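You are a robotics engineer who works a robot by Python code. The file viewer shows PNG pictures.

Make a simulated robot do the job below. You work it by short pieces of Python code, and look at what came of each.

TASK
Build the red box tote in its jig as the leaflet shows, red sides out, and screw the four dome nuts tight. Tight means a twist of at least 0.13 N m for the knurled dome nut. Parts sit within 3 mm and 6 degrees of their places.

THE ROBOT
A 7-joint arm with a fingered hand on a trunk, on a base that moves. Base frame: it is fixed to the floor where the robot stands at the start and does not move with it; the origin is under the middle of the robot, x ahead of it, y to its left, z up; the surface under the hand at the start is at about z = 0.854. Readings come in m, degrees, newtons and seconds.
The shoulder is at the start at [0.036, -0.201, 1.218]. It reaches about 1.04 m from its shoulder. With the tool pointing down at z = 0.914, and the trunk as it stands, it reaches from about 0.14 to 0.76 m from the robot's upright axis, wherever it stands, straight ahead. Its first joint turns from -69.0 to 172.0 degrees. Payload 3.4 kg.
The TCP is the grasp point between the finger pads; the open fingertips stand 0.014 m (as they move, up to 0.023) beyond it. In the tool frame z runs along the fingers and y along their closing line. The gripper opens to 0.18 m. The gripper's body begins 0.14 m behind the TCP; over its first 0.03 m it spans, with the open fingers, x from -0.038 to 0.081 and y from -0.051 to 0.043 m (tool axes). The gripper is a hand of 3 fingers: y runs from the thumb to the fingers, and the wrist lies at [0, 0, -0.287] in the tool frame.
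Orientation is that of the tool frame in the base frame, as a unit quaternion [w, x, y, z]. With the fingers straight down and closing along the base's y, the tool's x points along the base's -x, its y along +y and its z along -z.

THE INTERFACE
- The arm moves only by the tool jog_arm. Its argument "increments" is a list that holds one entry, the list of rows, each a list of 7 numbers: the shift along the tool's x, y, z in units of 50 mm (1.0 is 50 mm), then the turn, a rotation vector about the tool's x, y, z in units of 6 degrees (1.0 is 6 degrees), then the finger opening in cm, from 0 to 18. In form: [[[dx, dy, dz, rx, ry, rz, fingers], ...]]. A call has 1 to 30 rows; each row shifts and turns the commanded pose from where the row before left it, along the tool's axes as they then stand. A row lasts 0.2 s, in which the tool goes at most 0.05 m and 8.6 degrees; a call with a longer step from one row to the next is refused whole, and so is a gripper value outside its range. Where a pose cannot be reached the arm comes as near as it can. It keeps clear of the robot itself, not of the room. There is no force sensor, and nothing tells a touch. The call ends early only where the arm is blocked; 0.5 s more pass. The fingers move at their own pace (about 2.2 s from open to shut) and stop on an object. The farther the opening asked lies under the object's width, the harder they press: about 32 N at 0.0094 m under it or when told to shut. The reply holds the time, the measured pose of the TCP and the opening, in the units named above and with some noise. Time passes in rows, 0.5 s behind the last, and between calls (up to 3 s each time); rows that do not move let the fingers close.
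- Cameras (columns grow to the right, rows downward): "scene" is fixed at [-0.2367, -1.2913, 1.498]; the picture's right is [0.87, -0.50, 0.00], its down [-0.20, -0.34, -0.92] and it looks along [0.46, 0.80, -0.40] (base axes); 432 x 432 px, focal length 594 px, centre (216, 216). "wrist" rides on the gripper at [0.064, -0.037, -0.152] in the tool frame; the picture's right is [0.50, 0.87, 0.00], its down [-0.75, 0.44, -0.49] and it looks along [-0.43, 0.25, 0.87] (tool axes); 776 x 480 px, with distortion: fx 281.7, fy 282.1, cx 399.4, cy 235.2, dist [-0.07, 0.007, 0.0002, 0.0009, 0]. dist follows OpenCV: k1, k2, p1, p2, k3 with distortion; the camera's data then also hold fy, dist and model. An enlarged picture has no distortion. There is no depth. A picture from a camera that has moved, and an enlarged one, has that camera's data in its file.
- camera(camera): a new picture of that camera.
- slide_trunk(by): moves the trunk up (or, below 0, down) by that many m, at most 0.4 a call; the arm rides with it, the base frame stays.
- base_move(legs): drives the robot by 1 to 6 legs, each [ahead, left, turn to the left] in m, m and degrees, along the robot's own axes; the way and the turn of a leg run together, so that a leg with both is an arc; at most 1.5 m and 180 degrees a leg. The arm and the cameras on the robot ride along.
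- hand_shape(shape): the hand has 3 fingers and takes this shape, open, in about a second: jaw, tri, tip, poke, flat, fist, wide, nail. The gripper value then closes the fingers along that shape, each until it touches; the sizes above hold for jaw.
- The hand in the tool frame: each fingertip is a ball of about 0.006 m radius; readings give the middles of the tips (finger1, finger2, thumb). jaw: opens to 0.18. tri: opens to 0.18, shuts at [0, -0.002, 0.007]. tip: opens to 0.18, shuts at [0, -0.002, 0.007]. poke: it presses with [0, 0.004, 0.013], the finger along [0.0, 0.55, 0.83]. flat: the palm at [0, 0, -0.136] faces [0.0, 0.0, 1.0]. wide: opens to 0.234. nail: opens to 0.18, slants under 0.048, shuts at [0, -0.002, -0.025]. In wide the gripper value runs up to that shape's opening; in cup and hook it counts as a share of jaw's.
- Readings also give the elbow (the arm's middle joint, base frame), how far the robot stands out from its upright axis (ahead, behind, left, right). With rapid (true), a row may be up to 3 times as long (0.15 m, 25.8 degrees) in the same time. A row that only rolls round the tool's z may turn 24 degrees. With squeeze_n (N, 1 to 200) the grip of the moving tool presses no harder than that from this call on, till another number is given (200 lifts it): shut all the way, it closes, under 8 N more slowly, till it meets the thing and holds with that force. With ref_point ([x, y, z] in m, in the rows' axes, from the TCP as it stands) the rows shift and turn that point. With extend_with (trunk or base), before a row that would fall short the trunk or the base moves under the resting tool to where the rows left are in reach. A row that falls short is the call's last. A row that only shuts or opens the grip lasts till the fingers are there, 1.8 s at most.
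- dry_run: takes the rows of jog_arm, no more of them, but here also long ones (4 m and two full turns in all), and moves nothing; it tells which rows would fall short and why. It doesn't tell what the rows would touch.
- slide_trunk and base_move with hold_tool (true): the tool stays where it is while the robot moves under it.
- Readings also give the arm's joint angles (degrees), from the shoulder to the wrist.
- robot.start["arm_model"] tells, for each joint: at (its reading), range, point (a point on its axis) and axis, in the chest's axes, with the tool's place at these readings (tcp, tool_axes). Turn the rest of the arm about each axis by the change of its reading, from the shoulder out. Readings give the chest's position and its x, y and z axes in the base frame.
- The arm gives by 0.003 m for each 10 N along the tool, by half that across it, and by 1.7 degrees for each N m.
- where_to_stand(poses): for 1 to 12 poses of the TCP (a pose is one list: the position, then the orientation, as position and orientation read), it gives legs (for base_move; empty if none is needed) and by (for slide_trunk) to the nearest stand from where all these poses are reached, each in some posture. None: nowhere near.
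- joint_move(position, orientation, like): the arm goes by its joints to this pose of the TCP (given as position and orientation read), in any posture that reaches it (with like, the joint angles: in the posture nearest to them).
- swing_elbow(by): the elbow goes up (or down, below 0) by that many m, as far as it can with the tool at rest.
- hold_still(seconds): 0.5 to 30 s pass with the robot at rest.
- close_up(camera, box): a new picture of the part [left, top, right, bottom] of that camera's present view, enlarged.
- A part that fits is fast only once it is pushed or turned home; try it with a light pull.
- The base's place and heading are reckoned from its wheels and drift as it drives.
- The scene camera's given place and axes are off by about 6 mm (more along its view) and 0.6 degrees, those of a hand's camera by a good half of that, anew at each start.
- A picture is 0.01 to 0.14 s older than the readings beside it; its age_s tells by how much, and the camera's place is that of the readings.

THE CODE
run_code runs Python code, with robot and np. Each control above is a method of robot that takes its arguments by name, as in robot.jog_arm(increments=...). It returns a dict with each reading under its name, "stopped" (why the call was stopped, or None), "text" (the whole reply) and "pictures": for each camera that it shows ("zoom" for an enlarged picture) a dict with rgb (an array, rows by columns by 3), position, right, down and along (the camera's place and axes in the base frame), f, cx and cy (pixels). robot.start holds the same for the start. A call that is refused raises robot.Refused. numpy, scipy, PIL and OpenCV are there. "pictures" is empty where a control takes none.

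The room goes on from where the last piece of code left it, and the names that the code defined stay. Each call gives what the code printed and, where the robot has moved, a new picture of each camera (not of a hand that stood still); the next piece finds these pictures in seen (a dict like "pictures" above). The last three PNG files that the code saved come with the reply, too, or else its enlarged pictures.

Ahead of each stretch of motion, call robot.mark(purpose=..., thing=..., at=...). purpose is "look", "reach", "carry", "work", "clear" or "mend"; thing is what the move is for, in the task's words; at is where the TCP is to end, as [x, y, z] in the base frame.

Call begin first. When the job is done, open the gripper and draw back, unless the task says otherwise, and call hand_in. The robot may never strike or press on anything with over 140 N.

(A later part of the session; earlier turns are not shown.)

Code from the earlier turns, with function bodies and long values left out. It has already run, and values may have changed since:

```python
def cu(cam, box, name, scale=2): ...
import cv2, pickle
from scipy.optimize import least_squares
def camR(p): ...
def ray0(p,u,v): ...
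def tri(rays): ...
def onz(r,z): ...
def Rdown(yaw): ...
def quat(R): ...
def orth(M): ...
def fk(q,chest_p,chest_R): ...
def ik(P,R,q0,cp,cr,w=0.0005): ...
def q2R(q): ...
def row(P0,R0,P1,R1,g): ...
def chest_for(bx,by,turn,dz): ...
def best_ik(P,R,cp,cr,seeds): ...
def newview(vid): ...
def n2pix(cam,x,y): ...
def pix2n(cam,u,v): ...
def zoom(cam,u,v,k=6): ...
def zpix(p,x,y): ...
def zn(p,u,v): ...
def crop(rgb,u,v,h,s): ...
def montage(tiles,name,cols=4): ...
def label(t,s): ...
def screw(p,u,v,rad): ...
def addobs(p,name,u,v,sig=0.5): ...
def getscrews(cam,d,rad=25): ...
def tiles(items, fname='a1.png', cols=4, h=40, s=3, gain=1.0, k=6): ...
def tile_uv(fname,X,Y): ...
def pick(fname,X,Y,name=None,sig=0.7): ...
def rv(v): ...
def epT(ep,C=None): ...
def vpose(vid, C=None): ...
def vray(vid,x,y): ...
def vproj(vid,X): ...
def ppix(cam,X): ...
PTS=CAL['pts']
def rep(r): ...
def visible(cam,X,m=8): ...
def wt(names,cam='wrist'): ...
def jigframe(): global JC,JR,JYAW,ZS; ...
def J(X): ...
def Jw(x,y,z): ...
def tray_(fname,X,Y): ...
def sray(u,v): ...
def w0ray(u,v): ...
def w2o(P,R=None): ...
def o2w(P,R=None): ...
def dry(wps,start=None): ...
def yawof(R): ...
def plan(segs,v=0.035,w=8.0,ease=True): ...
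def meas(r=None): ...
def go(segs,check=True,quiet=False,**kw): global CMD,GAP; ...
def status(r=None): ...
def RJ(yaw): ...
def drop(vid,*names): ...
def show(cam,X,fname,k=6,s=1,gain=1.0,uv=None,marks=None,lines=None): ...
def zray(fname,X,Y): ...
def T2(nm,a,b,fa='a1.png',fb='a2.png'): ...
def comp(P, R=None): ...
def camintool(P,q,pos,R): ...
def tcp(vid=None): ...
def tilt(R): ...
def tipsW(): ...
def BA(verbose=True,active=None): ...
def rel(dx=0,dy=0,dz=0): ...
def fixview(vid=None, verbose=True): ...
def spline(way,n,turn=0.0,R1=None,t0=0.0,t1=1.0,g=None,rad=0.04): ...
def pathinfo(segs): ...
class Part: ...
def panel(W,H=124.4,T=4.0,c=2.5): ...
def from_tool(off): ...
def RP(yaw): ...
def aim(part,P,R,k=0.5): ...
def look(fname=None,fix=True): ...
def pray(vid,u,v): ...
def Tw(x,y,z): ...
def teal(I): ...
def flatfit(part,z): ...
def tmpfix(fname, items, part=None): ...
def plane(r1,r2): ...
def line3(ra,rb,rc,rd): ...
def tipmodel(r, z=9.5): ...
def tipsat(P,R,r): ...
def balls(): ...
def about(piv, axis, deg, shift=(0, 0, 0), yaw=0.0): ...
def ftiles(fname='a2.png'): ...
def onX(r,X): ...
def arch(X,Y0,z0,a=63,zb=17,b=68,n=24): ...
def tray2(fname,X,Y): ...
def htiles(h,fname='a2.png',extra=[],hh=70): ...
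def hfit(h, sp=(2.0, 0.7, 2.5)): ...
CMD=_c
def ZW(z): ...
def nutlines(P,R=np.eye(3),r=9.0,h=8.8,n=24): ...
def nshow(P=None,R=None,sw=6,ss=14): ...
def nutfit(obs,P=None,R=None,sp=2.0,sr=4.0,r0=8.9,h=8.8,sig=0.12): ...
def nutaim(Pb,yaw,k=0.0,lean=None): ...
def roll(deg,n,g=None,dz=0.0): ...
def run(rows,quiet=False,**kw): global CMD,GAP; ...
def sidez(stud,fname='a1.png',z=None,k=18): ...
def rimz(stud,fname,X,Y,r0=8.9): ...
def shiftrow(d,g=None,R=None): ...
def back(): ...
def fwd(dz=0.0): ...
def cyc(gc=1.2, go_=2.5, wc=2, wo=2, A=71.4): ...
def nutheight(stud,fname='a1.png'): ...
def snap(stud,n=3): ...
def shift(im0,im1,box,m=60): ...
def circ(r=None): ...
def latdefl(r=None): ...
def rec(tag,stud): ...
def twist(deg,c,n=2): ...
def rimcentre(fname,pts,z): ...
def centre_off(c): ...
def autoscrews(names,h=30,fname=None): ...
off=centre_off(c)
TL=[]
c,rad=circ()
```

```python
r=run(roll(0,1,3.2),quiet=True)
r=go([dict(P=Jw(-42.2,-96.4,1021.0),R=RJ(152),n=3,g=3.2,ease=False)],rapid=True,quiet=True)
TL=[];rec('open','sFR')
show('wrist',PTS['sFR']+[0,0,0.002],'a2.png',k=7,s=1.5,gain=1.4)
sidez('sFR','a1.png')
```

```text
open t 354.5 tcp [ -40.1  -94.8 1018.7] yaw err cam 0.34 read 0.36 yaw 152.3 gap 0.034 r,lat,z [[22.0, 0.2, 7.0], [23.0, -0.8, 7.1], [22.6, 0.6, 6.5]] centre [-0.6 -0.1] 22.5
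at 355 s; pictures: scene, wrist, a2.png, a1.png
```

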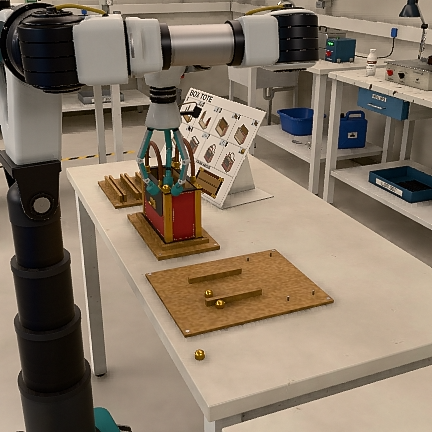

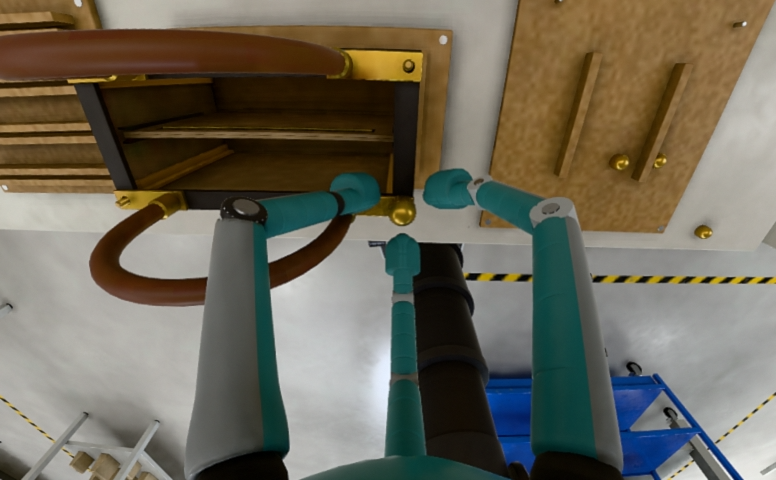

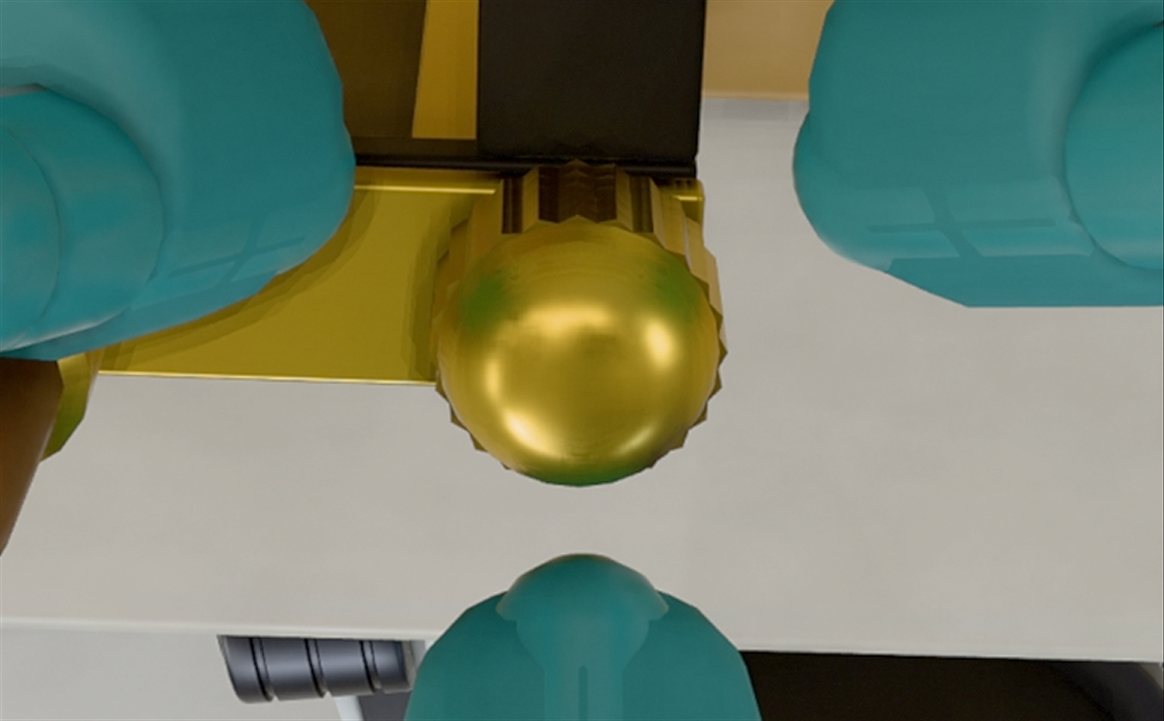

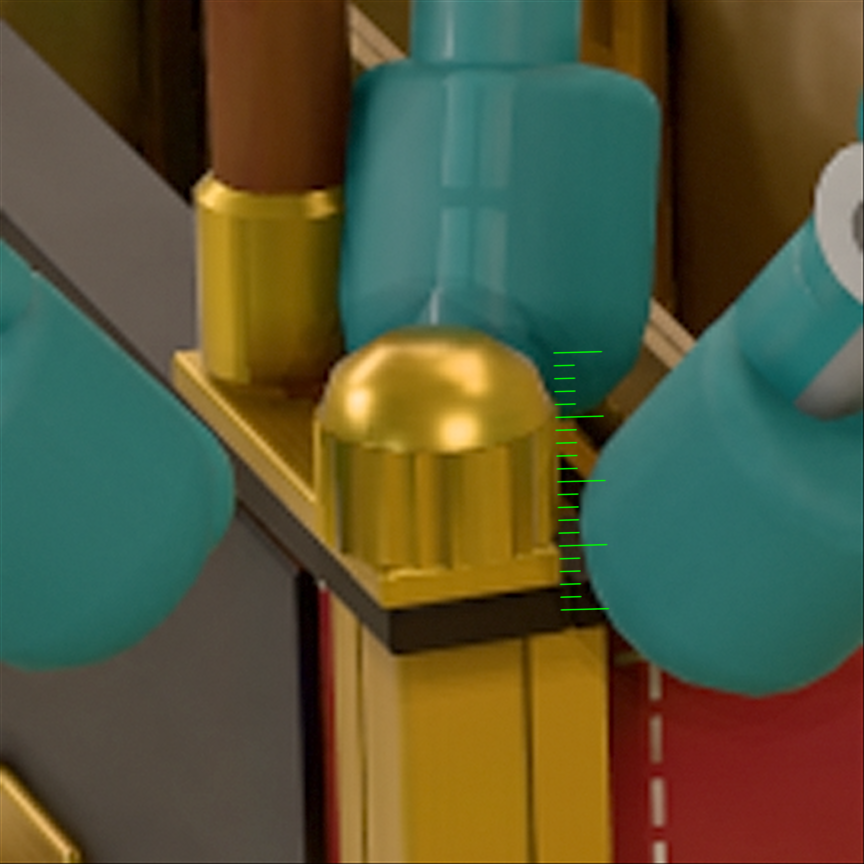

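```python
c,ph=rimcentre('a2.png',[(722,317),(726,352),(721,387),(706,419),(683,447),(437,389),(451,421),(474,449),(578,215),(541,221),(616,220),(653,232)],1010.9)
off=centre_off(c);print(off)
TL=[]
r=go([dict(P=rel(off[0],off[1],0.7),n=1)],quiet=True)
r=run(roll(0,6,0.0),quiet=True,squeeze_n=14);rec('grip','sFR')
for i in range(3):
    c,rad=circ();twist(20,c*0.5,3);rec('+%d'%(20*i+20),'sFR')
montage([cv2.resize(t,None,fx=1.4,fy=1.4,interpolation=cv2.INTER_CUBIC) for t in TL],'a3.png',2)
sidez('sFR','a1.png')
```

```text
centre [-40.55 -95.32   8.97] rms 0.05 tooth phase 2.5 [2.8 2.9 2.8 2.8 2.8 2.1 2.  2.1 2.4 1.6 2.9 3.1]
[-0.8496  0.753 ]
grip t 357.7 tcp [ -41.5  -93.3 1019.4] yaw err cam 0.28 read 0.22 yaw 152.3 gap 0.0093 r,lat,z [[13.5, -0.0, 7.0], [7.8, -0.1, 7.5], [8.3, -0.1, 6.5]] centre [3.1 1.3] 10.1
+20 t 359.0 tcp [ -40.5  -93.1 1019.4] yaw err cam 0.33 read 0.36 yaw 132.3 gap 0.0092 r,lat,z [[11.9, -0.6, 5.8], [8.5, -0.7, 6.6], [7.2, -0.3, 5.9]] centre [1.9 1.9] 9.4
+40 t 360.2 tcp [ -40.6  -93.4 1019.4] yaw err cam 0.48 read 0.34 yaw 112.5 gap 0.0094 r,lat,z [[11.3, -2.5, 5.8], [8.9, -3.5, 6.6], [7.4, 0.4, 6.0]] centre [1.7 2. ] 9.5
+60 t 361.4 tcp [ -39.8  -91.5 1022.8] yaw err cam 0.02 read -0.04 yaw 92.0 gap 0.0 r,lat,z [[-2.3, 7.0, 2.6], [2.6, 6.0, 7.0], [6.3, 0.4, 7.3]] centre [0.1 0.7] 7.0
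at 361 s; pictures: scene, wrist, a3.png, a1.png
```

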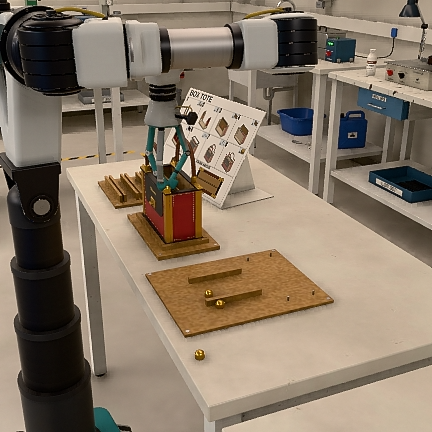

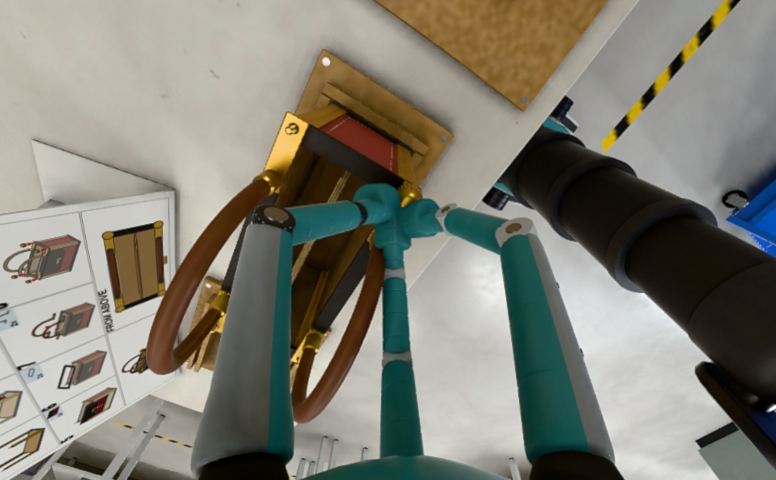

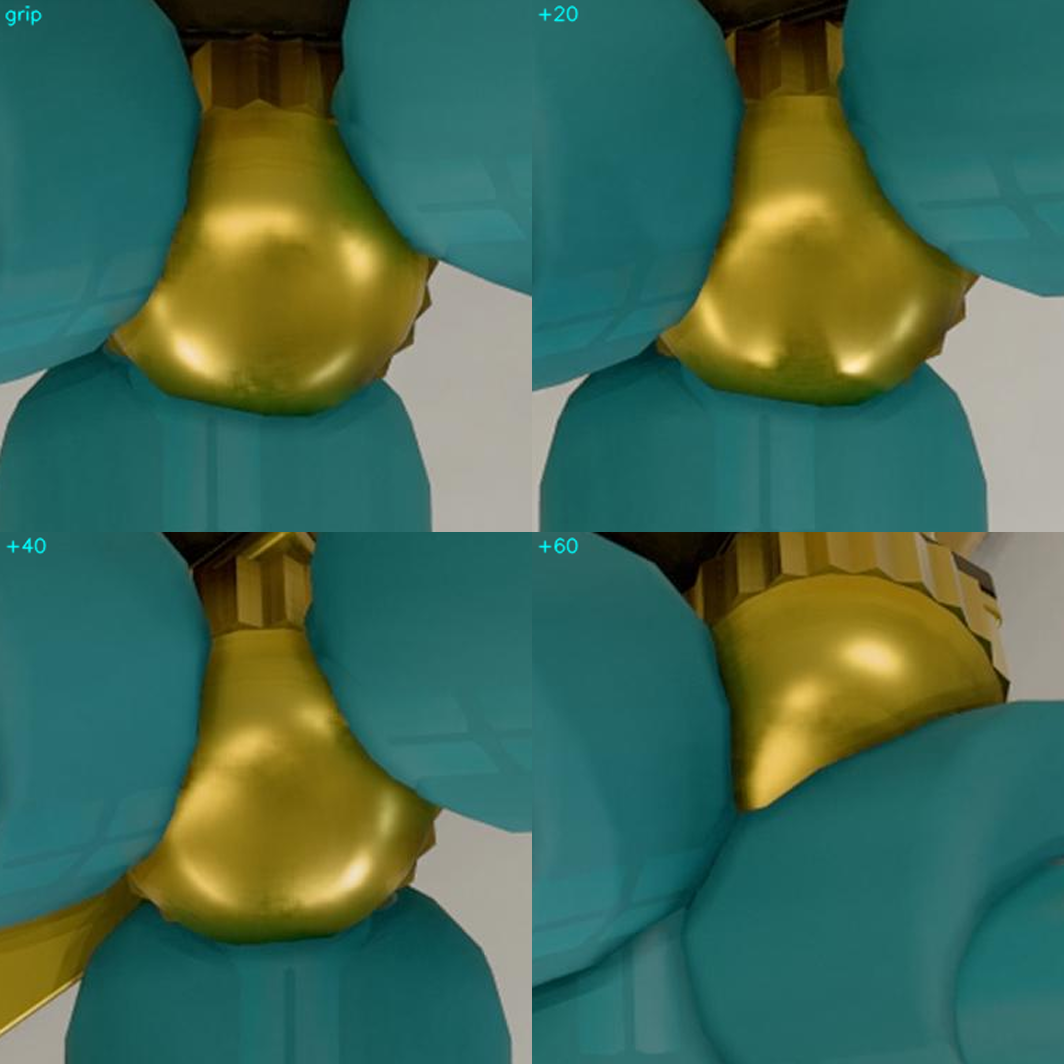

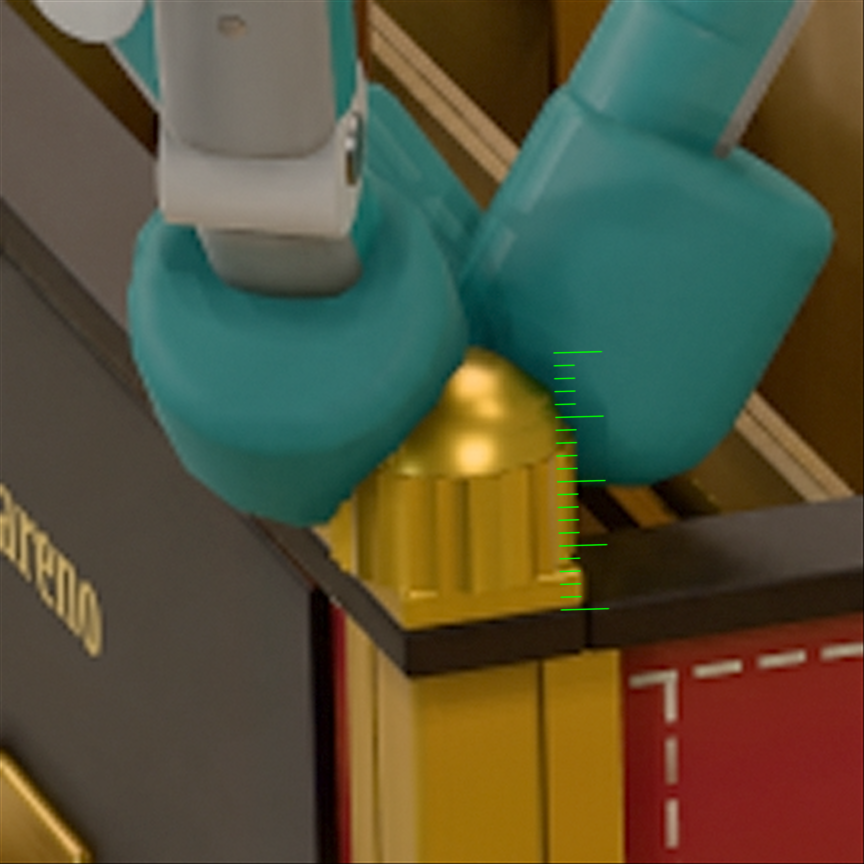

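```python
robot.mark(purpose='mend',thing='dome nut',at=w2o(Jw(-41,-95,1019)).tolist())
r=go([dict(P=rel(0,0,4),n=1,g=3.2),dict(n=2,g=3.2)],quiet=True)
r=go([dict(P=Jw(-42.6,-96.0,1020.2),R=RJ(152),n=4,g=3.2,ease=False)],rapid=True,quiet=True)
TL=[];rec('open','sFR')
show('wrist',PTS['sFR']+[0,0,0.002],'a2.png',k=7,s=1.5,gain=1.4)
sidez('sFR','a1.png')
show('scene',Jw(0,-40,950),'a3.png',k=3.6,s=2,gain=1.3,lines=[(Jw(x,y,850),Jw(x,y,1002)) for x,y in [(-47,-102),(47,-102),(-47,102)]])
```

```text
open t 363.9 tcp [ -40.6  -93.6 1018.7] yaw err cam 0.14 read 0.11 yaw 152.1 gap 0.0333 r,lat,z [[22.5, 0.4, 6.5], [22.9, 0.1, 6.5], [22.6, 0.3, 6.2]] centre [-0.2  0.1] 22.7
at 364 s; pictures: scene, wrist, a2.png, a1.png, a3.png
```

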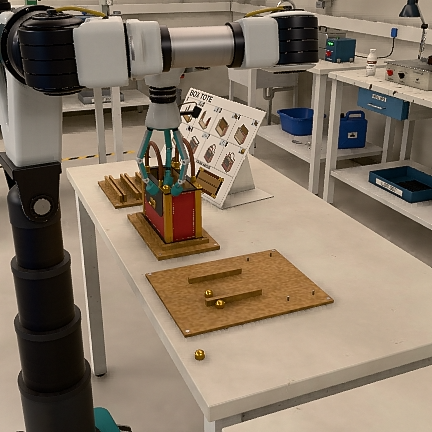

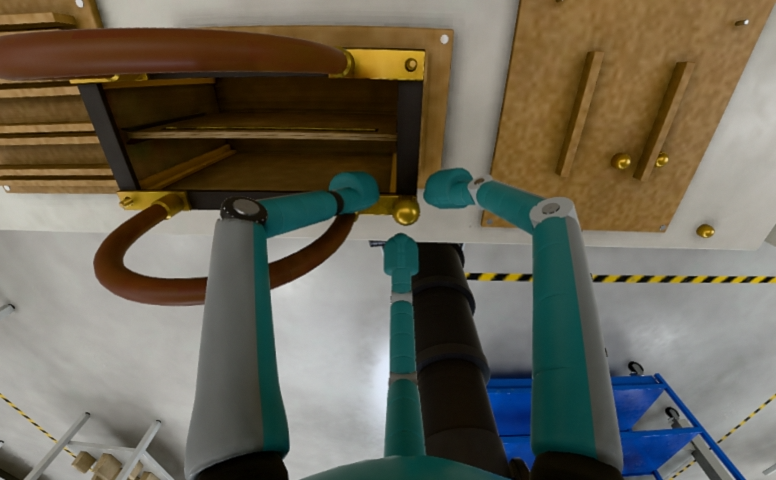

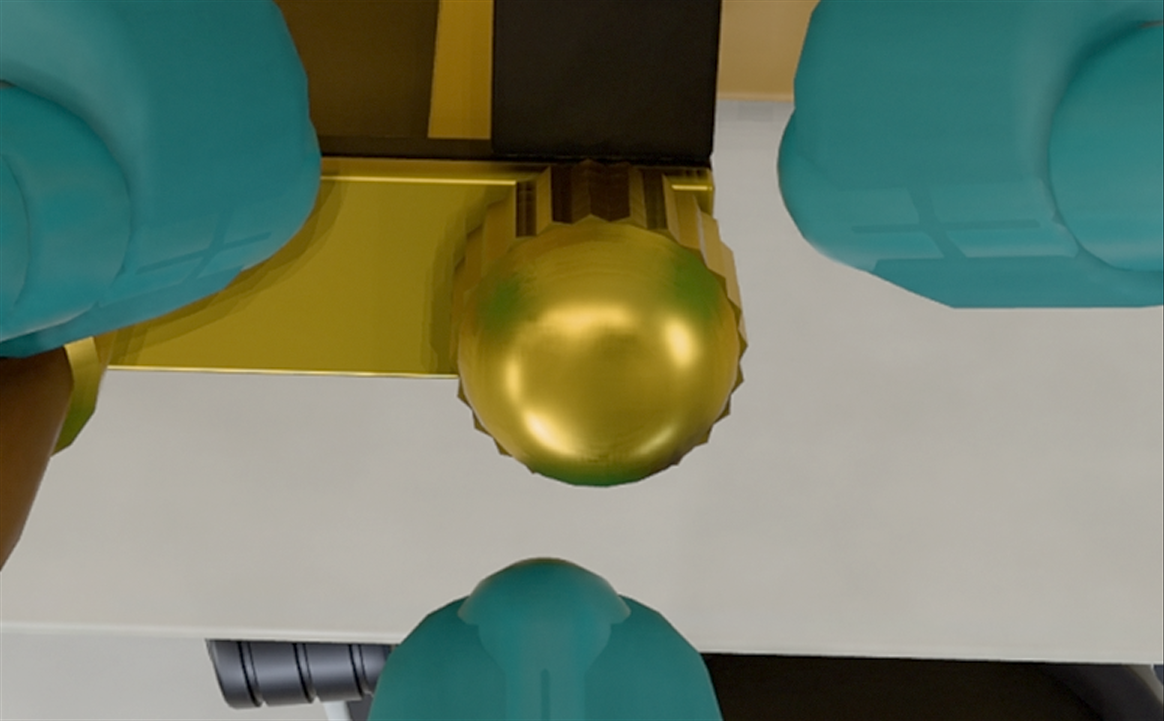

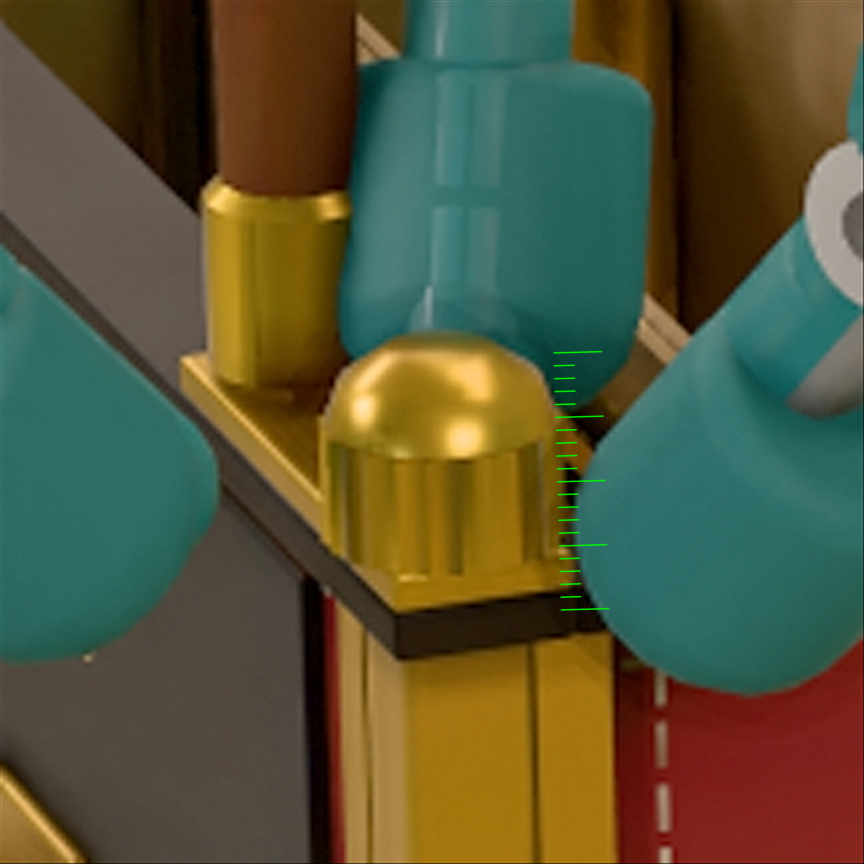

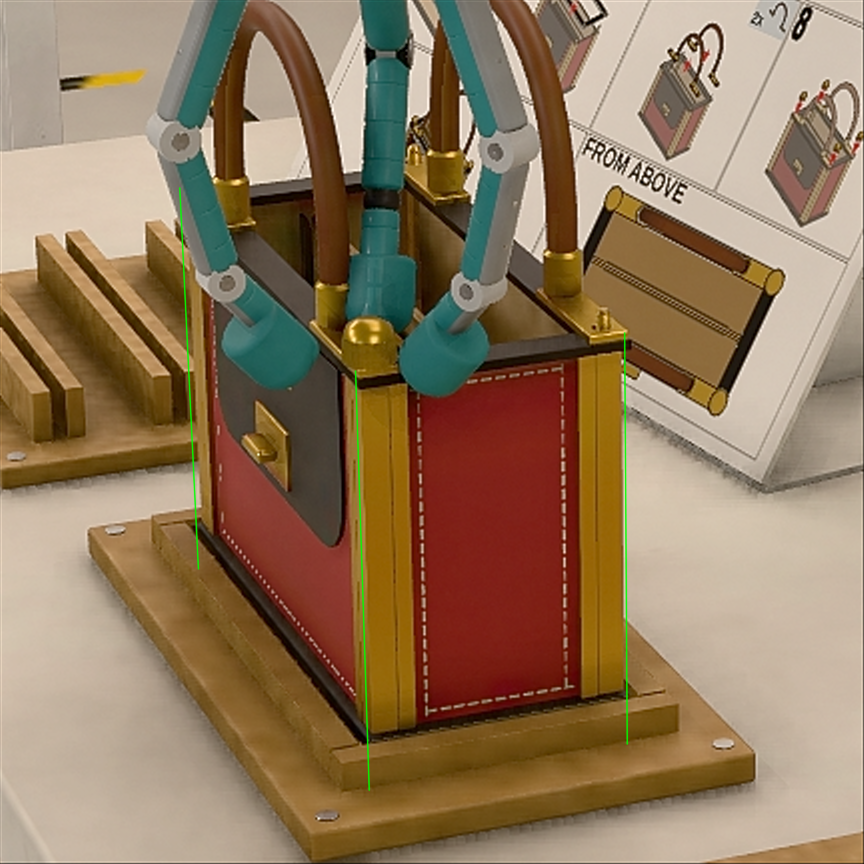

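```python
c,ph=rimcentre('a2.png',[(747,344),(743,379),(730,413),(708,442),(459,396),(474,428),(500,454),(590,214),(553,221),(628,217),(666,228),(699,248)],1010.9)
print(centre_off(c))
from scipy.optimize import fsolve
def sim(N,mu,k=1.14,kr=0.35,cc=0.33,ktote=0.0,thmax=70,kt=20.0,verbose=False):
    az=np.radians([30,150,-90]);E=np.c_[np.cos(az),np.sin(az)];T=np.c_[-np.sin(az),np.cos(az)];K=np.array([k,k,kt])
    r0=15.2-cc*N;x=np.r_[r0,r0,r0,0,0,0,0,0,r0-N/kr];s=np.zeros(3);ph0=az.copy();out=[];kk=15.0;th0=0
    for th in np.radians(np.arange(0,thmax+0.1,0.5)):
        def forces(x):
            B=E*x[:3,None]+T*x[3:6,None];d=B-x[6:8];R=np.linalg.norm(d,axis=1);n=d/R[:,None];t=np.c_[-n[:,1],n[:,0]]
            pen=15.2-R;Fn=np.maximum(pen,0)/cc;rn=9-pen/2;ph=ph0+np.angle(np.exp(1j*(np.arctan2(n[:,1],n[:,0])-ph0)))
            ds=R*(ph-ph0)+rn*(th-th0);Ft=np.clip(kk*(s+ds),-mu*Fn,mu*Fn)
            return n,t,Fn,Ft,rn,ph
        def f(x):
            n,t,Fn,Ft,rn,ph=forces(x);F=n*Fn[:,None]-t*Ft[:,None]
            return np.r_[(F*E).sum(1)-kr*(x[:3]-x[8]),(F*T).sum(1)-K*x[3:6],-F.sum(0)-(ktote+0.02)*x[6:8],Fn.mean()-N]
        q=least_squares(f,x,method='lm')
        if np.abs(q.fun).max()>0.05 or np.abs(q.x-x)[:8].max()>2.5: break
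        x=q.x;n,t,Fn,Ft,rn,ph=forces(x);s=Ft/kk;ph0=ph;th0=th
        out.append((np.degrees(th),(Ft*rn).sum()/1000,*x[3:5],*x[:3],*x[6:8]))
    return np.array(out)
for mu in (1.0,1.5):
    for N in (5,7,9,12):
        for kto in (0.0,3.0):
            o=sim(N,mu,ktote=kto);i=o[:,1].argmax()
            print('mu',mu,'N',N,'tote',kto,'max %.3f at %.0f deg'%(o[i,1],o[i,0]),'lat',o[i,2:4].round(1),'r',o[i,4:7].round(1),'c',o[i,7:].round(1),'end',o[-1,0],' | tau at 20,40:',[round(float(np.interp(a,o[:,0],o[:,1])),3) for a in (20,40)])
```

```text
centre [-40.55 -96.66   9.  ] rms 0.04 tooth phase 5.6 [5.8 5.9 5.5 5.5 5.4 5.3 5.5 5.5 4.7 6.2 6.2 6.2]
[-0.3787 -1.7296]
mu 1.0 N 5 tote 0.0 max 0.106 at 23 deg lat [-4.3 -4.3] r [15.2 11.2 13.2] c [ 2.5 -0. ] end 23.0  | tau at 20,40: [0.092, 0.106]
mu 1.0 N 5 tote 3.0 max 0.108 at 63 deg lat [-6.8 -7.1] r [ 9.5 12.  14. ] c [-1.6  0.3] end 62.50000000000001  | tau at 20,40: [0.079, 0.095]
mu 1.0 N 7 tote 0.0 max 0.137 at 36 deg lat [-6.3 -6.3] r [15.1  9.1 12.1] c [ 3.8 -0.1] end 35.5  | tau at 20,40: [0.075, 0.137]
mu 1.0 N 7 tote 3.0 max 0.101 at 64 deg lat [-7.  -7.3] r [ 9.2 10.9 13.3] c [-1.   0.3] end 70.0  | tau at 20,40: [0.094, 0.099]
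mu 1.0 N 9 tote 0.0 max 0.153 at 48 deg lat [-8.2 -8.2] r [14.7  7.  10.8] c [ 4.9 -0.2] end 48.5  | tau at 20,40: [0.059, 0.123]
mu 1.0 N 9 tote 3.0 max 0.113 at 26 deg lat [-4.2 -4.2] r [13.5 10.4 11.7] c [ 2. -0.] end 70.0  | tau at 20,40: [0.089, 0.107]
mu 1.0 N 12 tote 0.0 max 0.151 at 70 deg lat [-10.7 -10.7] r [13.5  3.4  8.4] c [ 6.3 -0.3] end 70.0  | tau at 20,40: [0.036, 0.076]
mu 1.0 N 12 tote 3.0 max 0.149 at 47 deg lat [-7.1 -7.1] r [12.9  7.7  9.5] c [ 3.3 -0.1] end 70.0  | tau at 20,40: [0.063, 0.126]
mu 1.5 N 5 tote 0.0 max 0.143 at 30 deg lat [-5.7 -5.7] r [15.6 10.3 13. ] c [ 3.4 -0.1] end 30.5  | tau at 20,40: [0.092, 0.143]
mu 1.5 N 5 tote 3.0 max 0.122 at 70 deg lat [-7.5 -7.9] r [ 8.8 11.4 14.1] c [-1.7  0.3] end 70.0  | tau at 20,40: [0.112, 0.118]
mu 1.5 N 7 tote 0.0 max 0.176 at 44 deg lat [-7.8 -7.9] r [15.4  8.  11.7] c [ 4.7 -0.1] end 44.5  | tau at 20,40: [0.075, 0.156]
mu 1.5 N 7 tote 3.0 max 0.155 at 30 deg lat [-4.9 -4.9] r [14.3 10.7 12.2] c [ 2.3 -0. ] end 70.0  | tau at 20,40: [0.107, 0.144]
mu 1.5 N 9 tote 0.0 max 0.210 at 63 deg lat [-10.4 -10.4] r [14.8  5.1  9.9] c [ 6.1 -0.2] end 63.0  | tau at 20,40: [0.059, 0.123]
mu 1.5 N 9 tote 3.0 max 0.195 at 44 deg lat [-7. -7.] r [14.   8.8 10.7] c [ 3.3 -0.1] end 43.5  | tau at 20,40: [0.089, 0.179]
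mu 1.5 N 12 tote 0.0 max 0.151 at 70 deg lat [-10.7 -10.7] r [13.5  3.4  8.4] c [ 6.3 -0.3] end 70.0  | tau at 20,40: [0.036, 0.076]
mu 1.5 N 12 tote 3.0 max 0.233 at 70 deg lat [-10.1 -10.2] r [12.5  5.6  7.7] c [ 4.3 -0.2] end 70.0  | tau at 20,40: [0.063, 0.126]
at 364 s; pictures: none, as the robot has not moved
```

```python
off=centre_off(c)
robot.mark(purpose='work',thing='dome nut',at=w2o(Jw(-41,-95.4,1017.7)).tolist())
TL=[]
r=go([dict(P=rel(off[0],off[1],-1.0),R=RJ(145),n=1)],quiet=True)
r=run(roll(0,3,0.0),quiet=True,squeeze_n=7);rec('7N','sFR')
r=run(roll(0,3,0.0),quiet=True,squeeze_n=9);rec('9N','sFR')
montage([cv2.resize(t,None,fx=1.4,fy=1.4,interpolation=cv2.INTER_CUBIC) for t in TL],'a3.png',2)
sidez('sFR','a1.png')
```

```text
7N t 366.6 tcp [ -40.5  -96.6 1017. ] yaw err cam 0.09 read 0.19 yaw 145.1 gap 0.018 r,lat,z [[11.4, -0.3, 7.1], [13.6, 0.4, 6.2], [14.9, 0.4, 5.8]] centre [-1.4 -1.6] 13.4
9N t 367.3 tcp [ -40.6  -96.7 1017. ] yaw err cam 0.06 read 0.19 yaw 145.1 gap 0.0178 r,lat,z [[11.4, -0.3, 7.1], [13.6, 0.4, 6.2], [14.8, 0.1, 6.9]] centre [-1.4 -1.6] 13.3
at 367 s; pictures: scene, wrist, a3.png, a1.png
```

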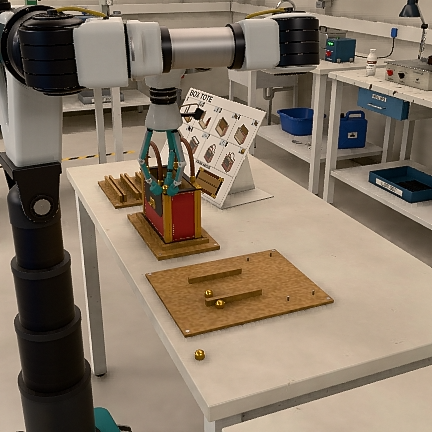

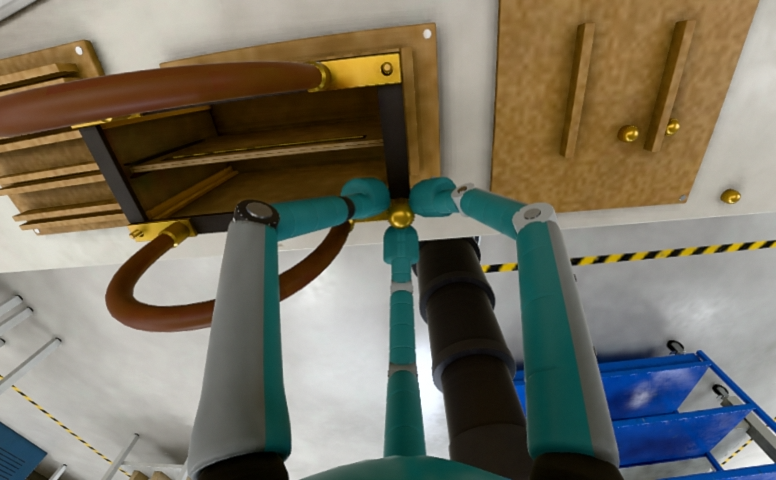

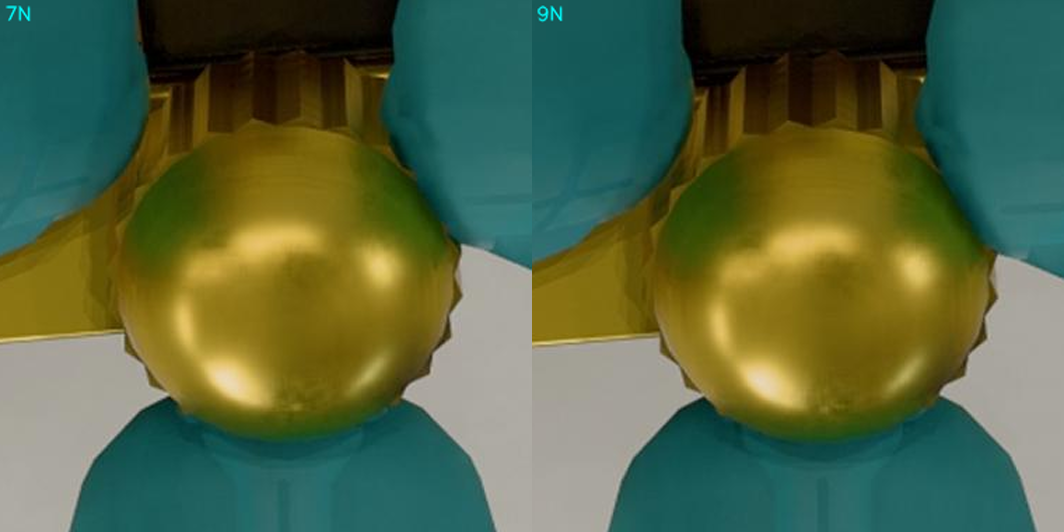

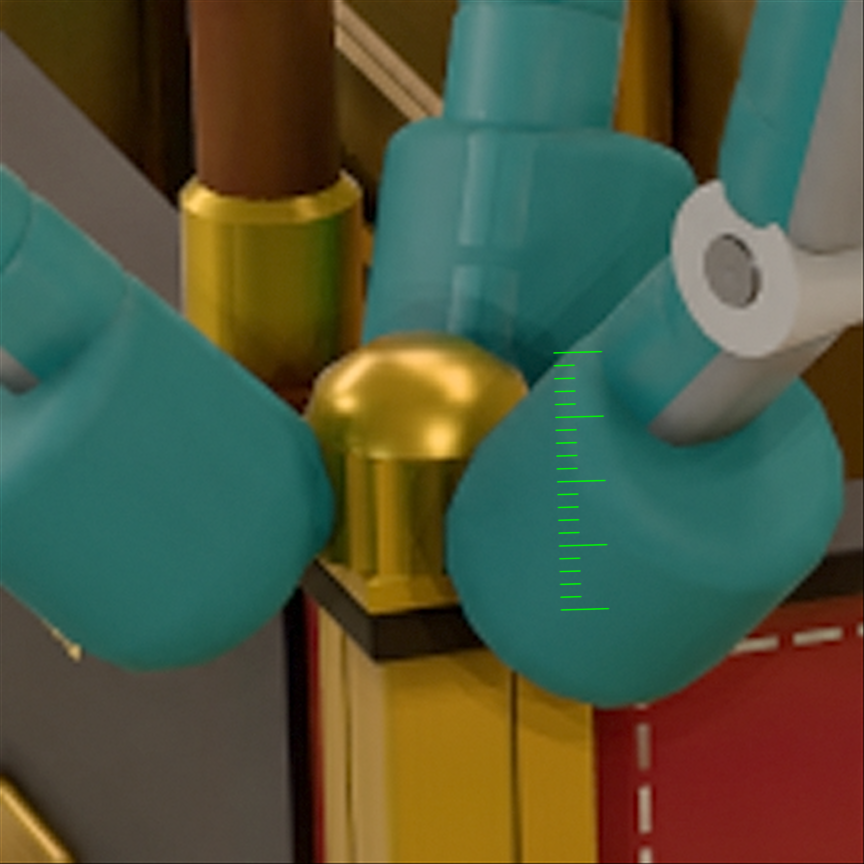

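```python
TL=TL[-1:]
Pw,Rw=o2w(*CMD)
r=go([dict(P=rel(0.6,0,0.7),R=rv([0,0,np.radians(-16)])@Rw,n=3,ease=False),dict(n=2)],quiet=True,check=False);rec('+16','sFR')
montage([cv2.resize(t,None,fx=1.4,fy=1.4,interpolation=cv2.INTER_CUBIC) for t in TL],'a3.png',2)
sidez('sFR','a1.png')
```

```text
+16 t 368.5 tcp [ -41.   -96.5 1017.7] yaw err cam 0.38 read 0.39 yaw 129.4 gap 0.0172 r,lat,z [[11.9, -1.1, 7.2], [12.7, -0.8, 7.3], [14.3, -0.0, 6.2]] centre [-0.6 -1.3] 13.1
at 369 s; pictures: scene, wrist, a3.png, a1.png
```

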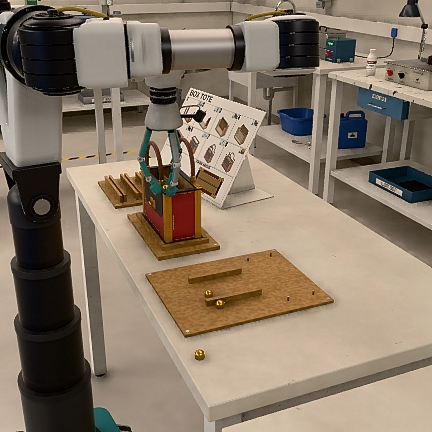

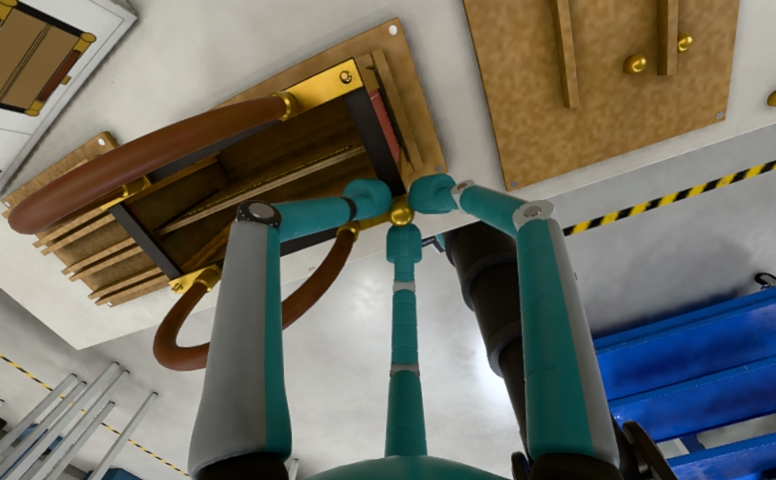

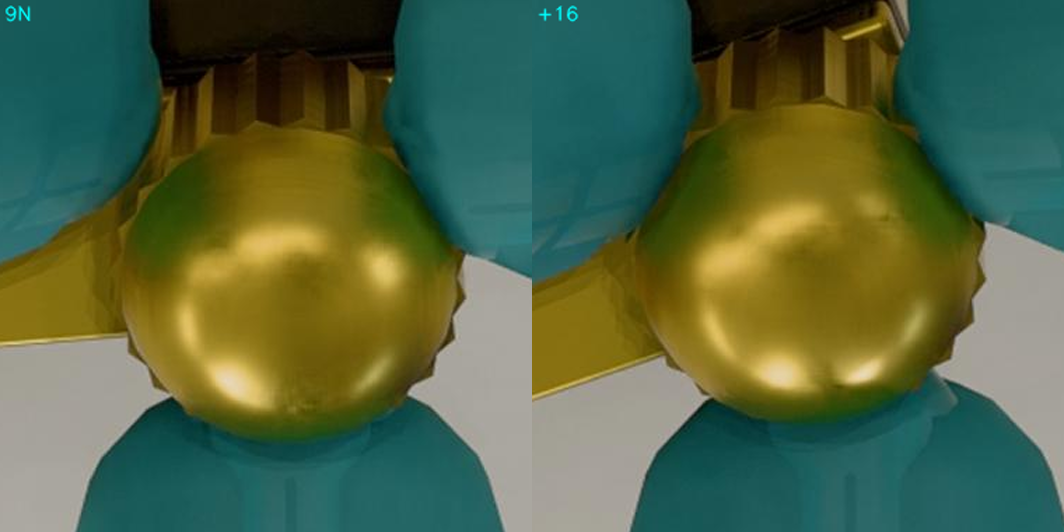

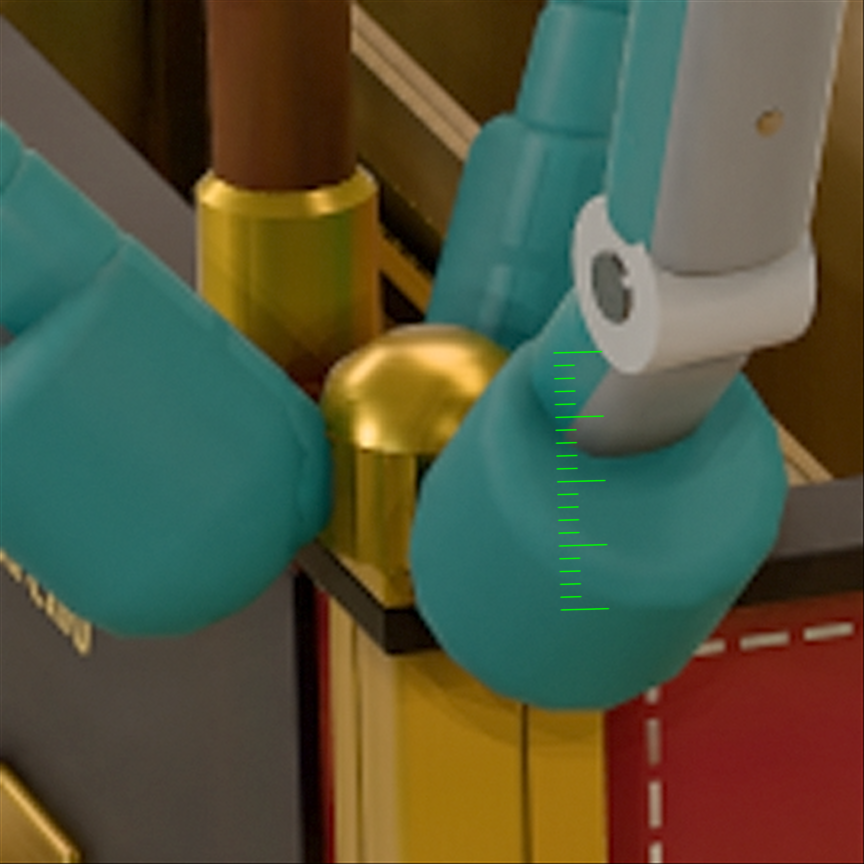

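```python
TL=TL[-1:]
r=run(roll(0,3,0.0),quiet=True,squeeze_n=11);rec('11N','sFR')
r=run(roll(22.5,1,0.0),quiet=True);rec('+38','sFR')
r=run(roll(22.5,1,0.0),quiet=True);rec('+61','sFR')
montage([cv2.resize(t,None,fx=1.4,fy=1.4,interpolation=cv2.INTER_CUBIC) for t in TL],'a3.png',2)
sidez('sFR','a1.png')
```

```text
11N t 369.7 tcp [ -40.7  -96.7 1017.6] yaw err cam 0.43 read 0.39 yaw 129.4 gap 0.0171 r,lat,z [[11.5, 1.3, 5.8], [13.4, -0.1, 7.3], [12.8, 0.7, 5.7]] centre [-1.1 -0.3] 12.6
+38 t 370.6 tcp [ -40.8  -96.4 1017.1] yaw err cam 0.49 read 0.54 yaw 107.0 gap 0.0171 r,lat,z [[11.1, 2.2, 6.5], [13.4, -0.2, 7.2], [11.8, 0.4, 5.8]] centre [-1.3  0.2] 12.2
+61 t 371.4 tcp [ -41.5  -96.2 1017.2] yaw err cam 0.18 read 0.15 yaw 84.2 gap 0.0173 r,lat,z [[11.5, -0.9, 6.6], [12.7, -5.0, 5.2], [12.8, -0.0, 6.3]] centre [-1.4 -0. ] 12.9
at 371 s; pictures: scene, wrist, a3.png, a1.png
```

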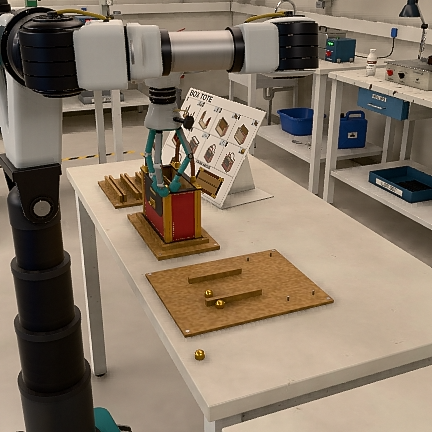

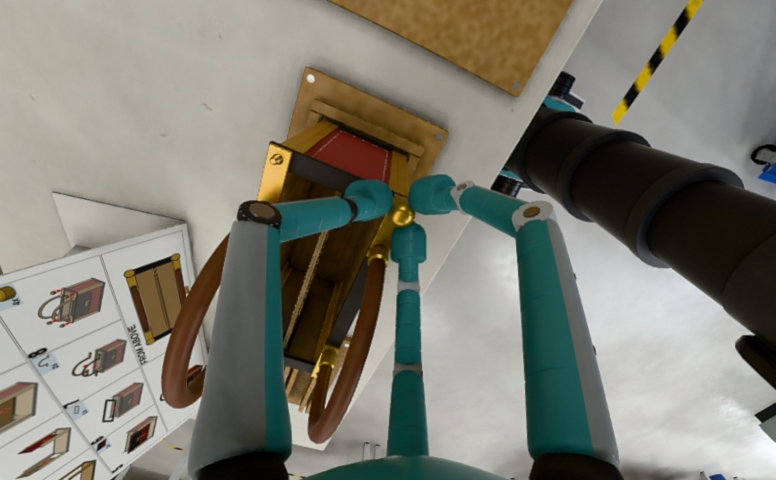

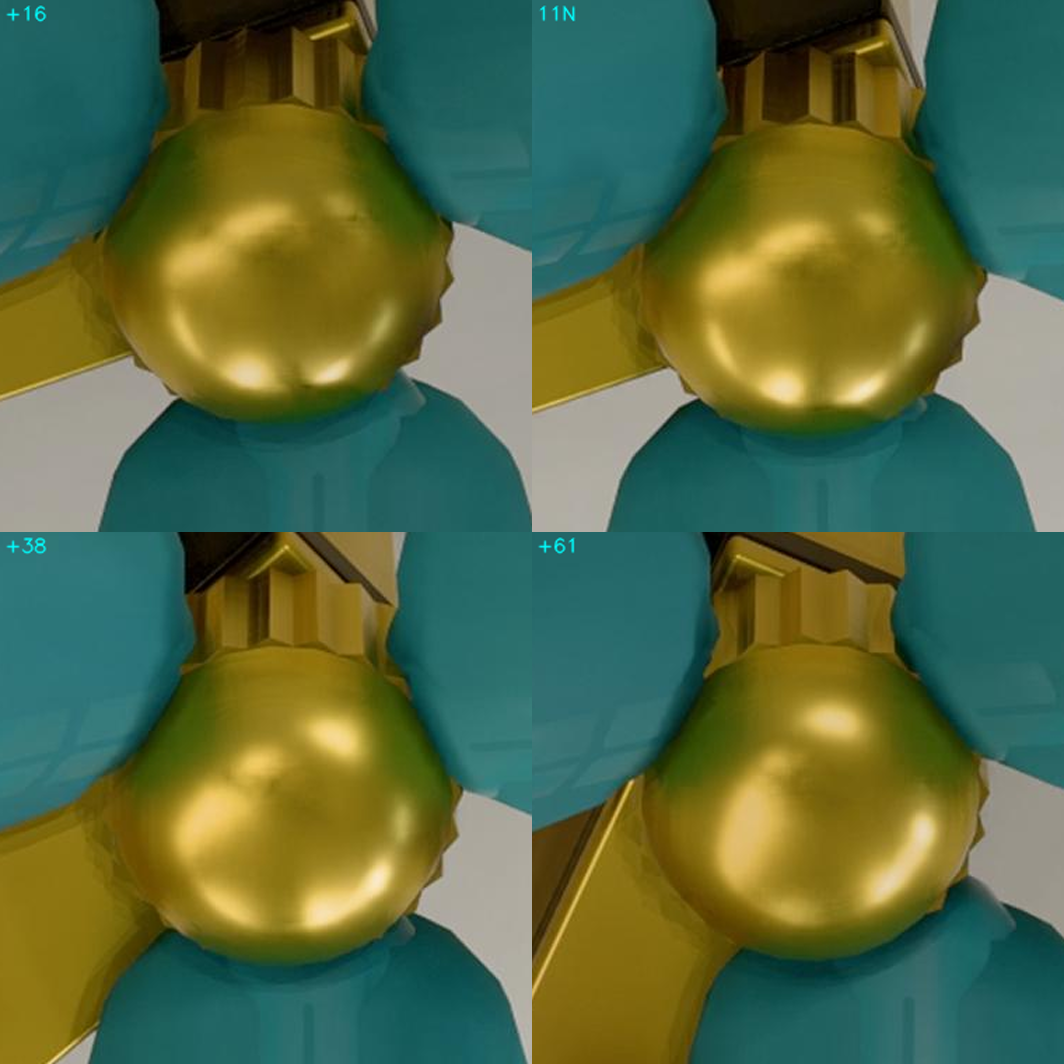

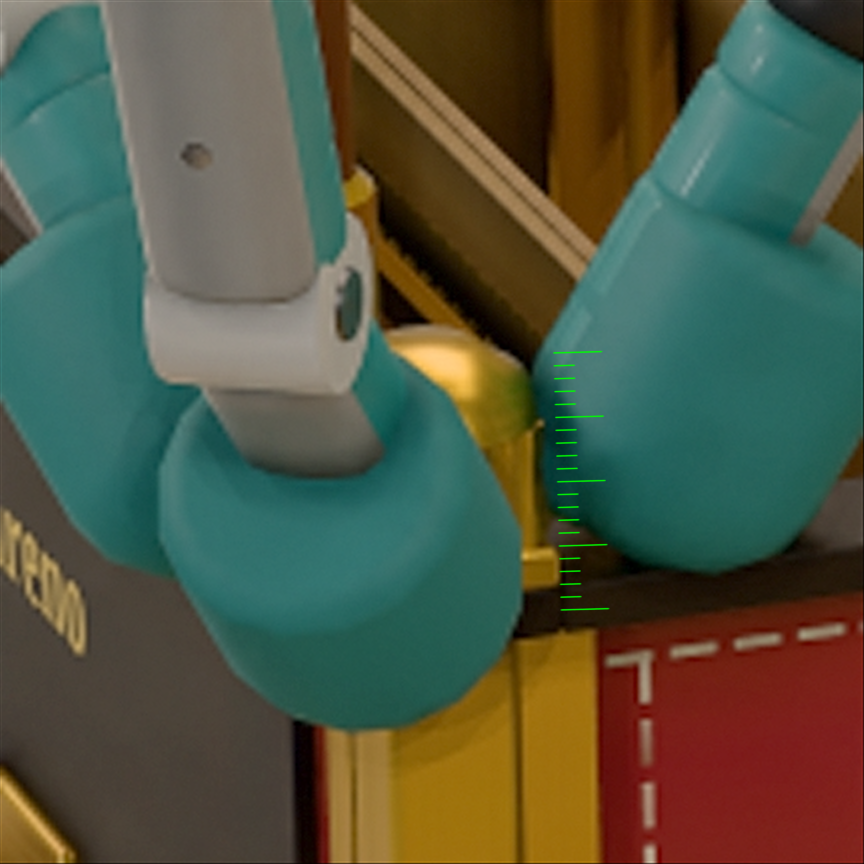

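```python
r=run(roll(0,1,3.0),quiet=True)
r=go([dict(P=rel(0,0.3,1.2),R=RJ(153),n=3,g=3.0,ease=False)],rapid=True,quiet=True)
TL=[];rec('open','sFR')
show('wrist',PTS['sFR']+[0,0,0.002],'a2.png',k=7,s=1.5,gain=1.4)
sidez('sFR','a1.png')
```

```text
open t 374.1 tcp [ -39.9  -95.7 1018.7] yaw err cam 0.10 read 0.05 yaw 153.1 gap 0.0303 r,lat,z [[21.0, 0.4, 6.1], [21.4, -0.6, 7.3], [22.0, -0.3, 6.7]] centre [-0.2 -0.5] 21.5
at 374 s; pictures: scene, wrist, a2.png, a1.png
```

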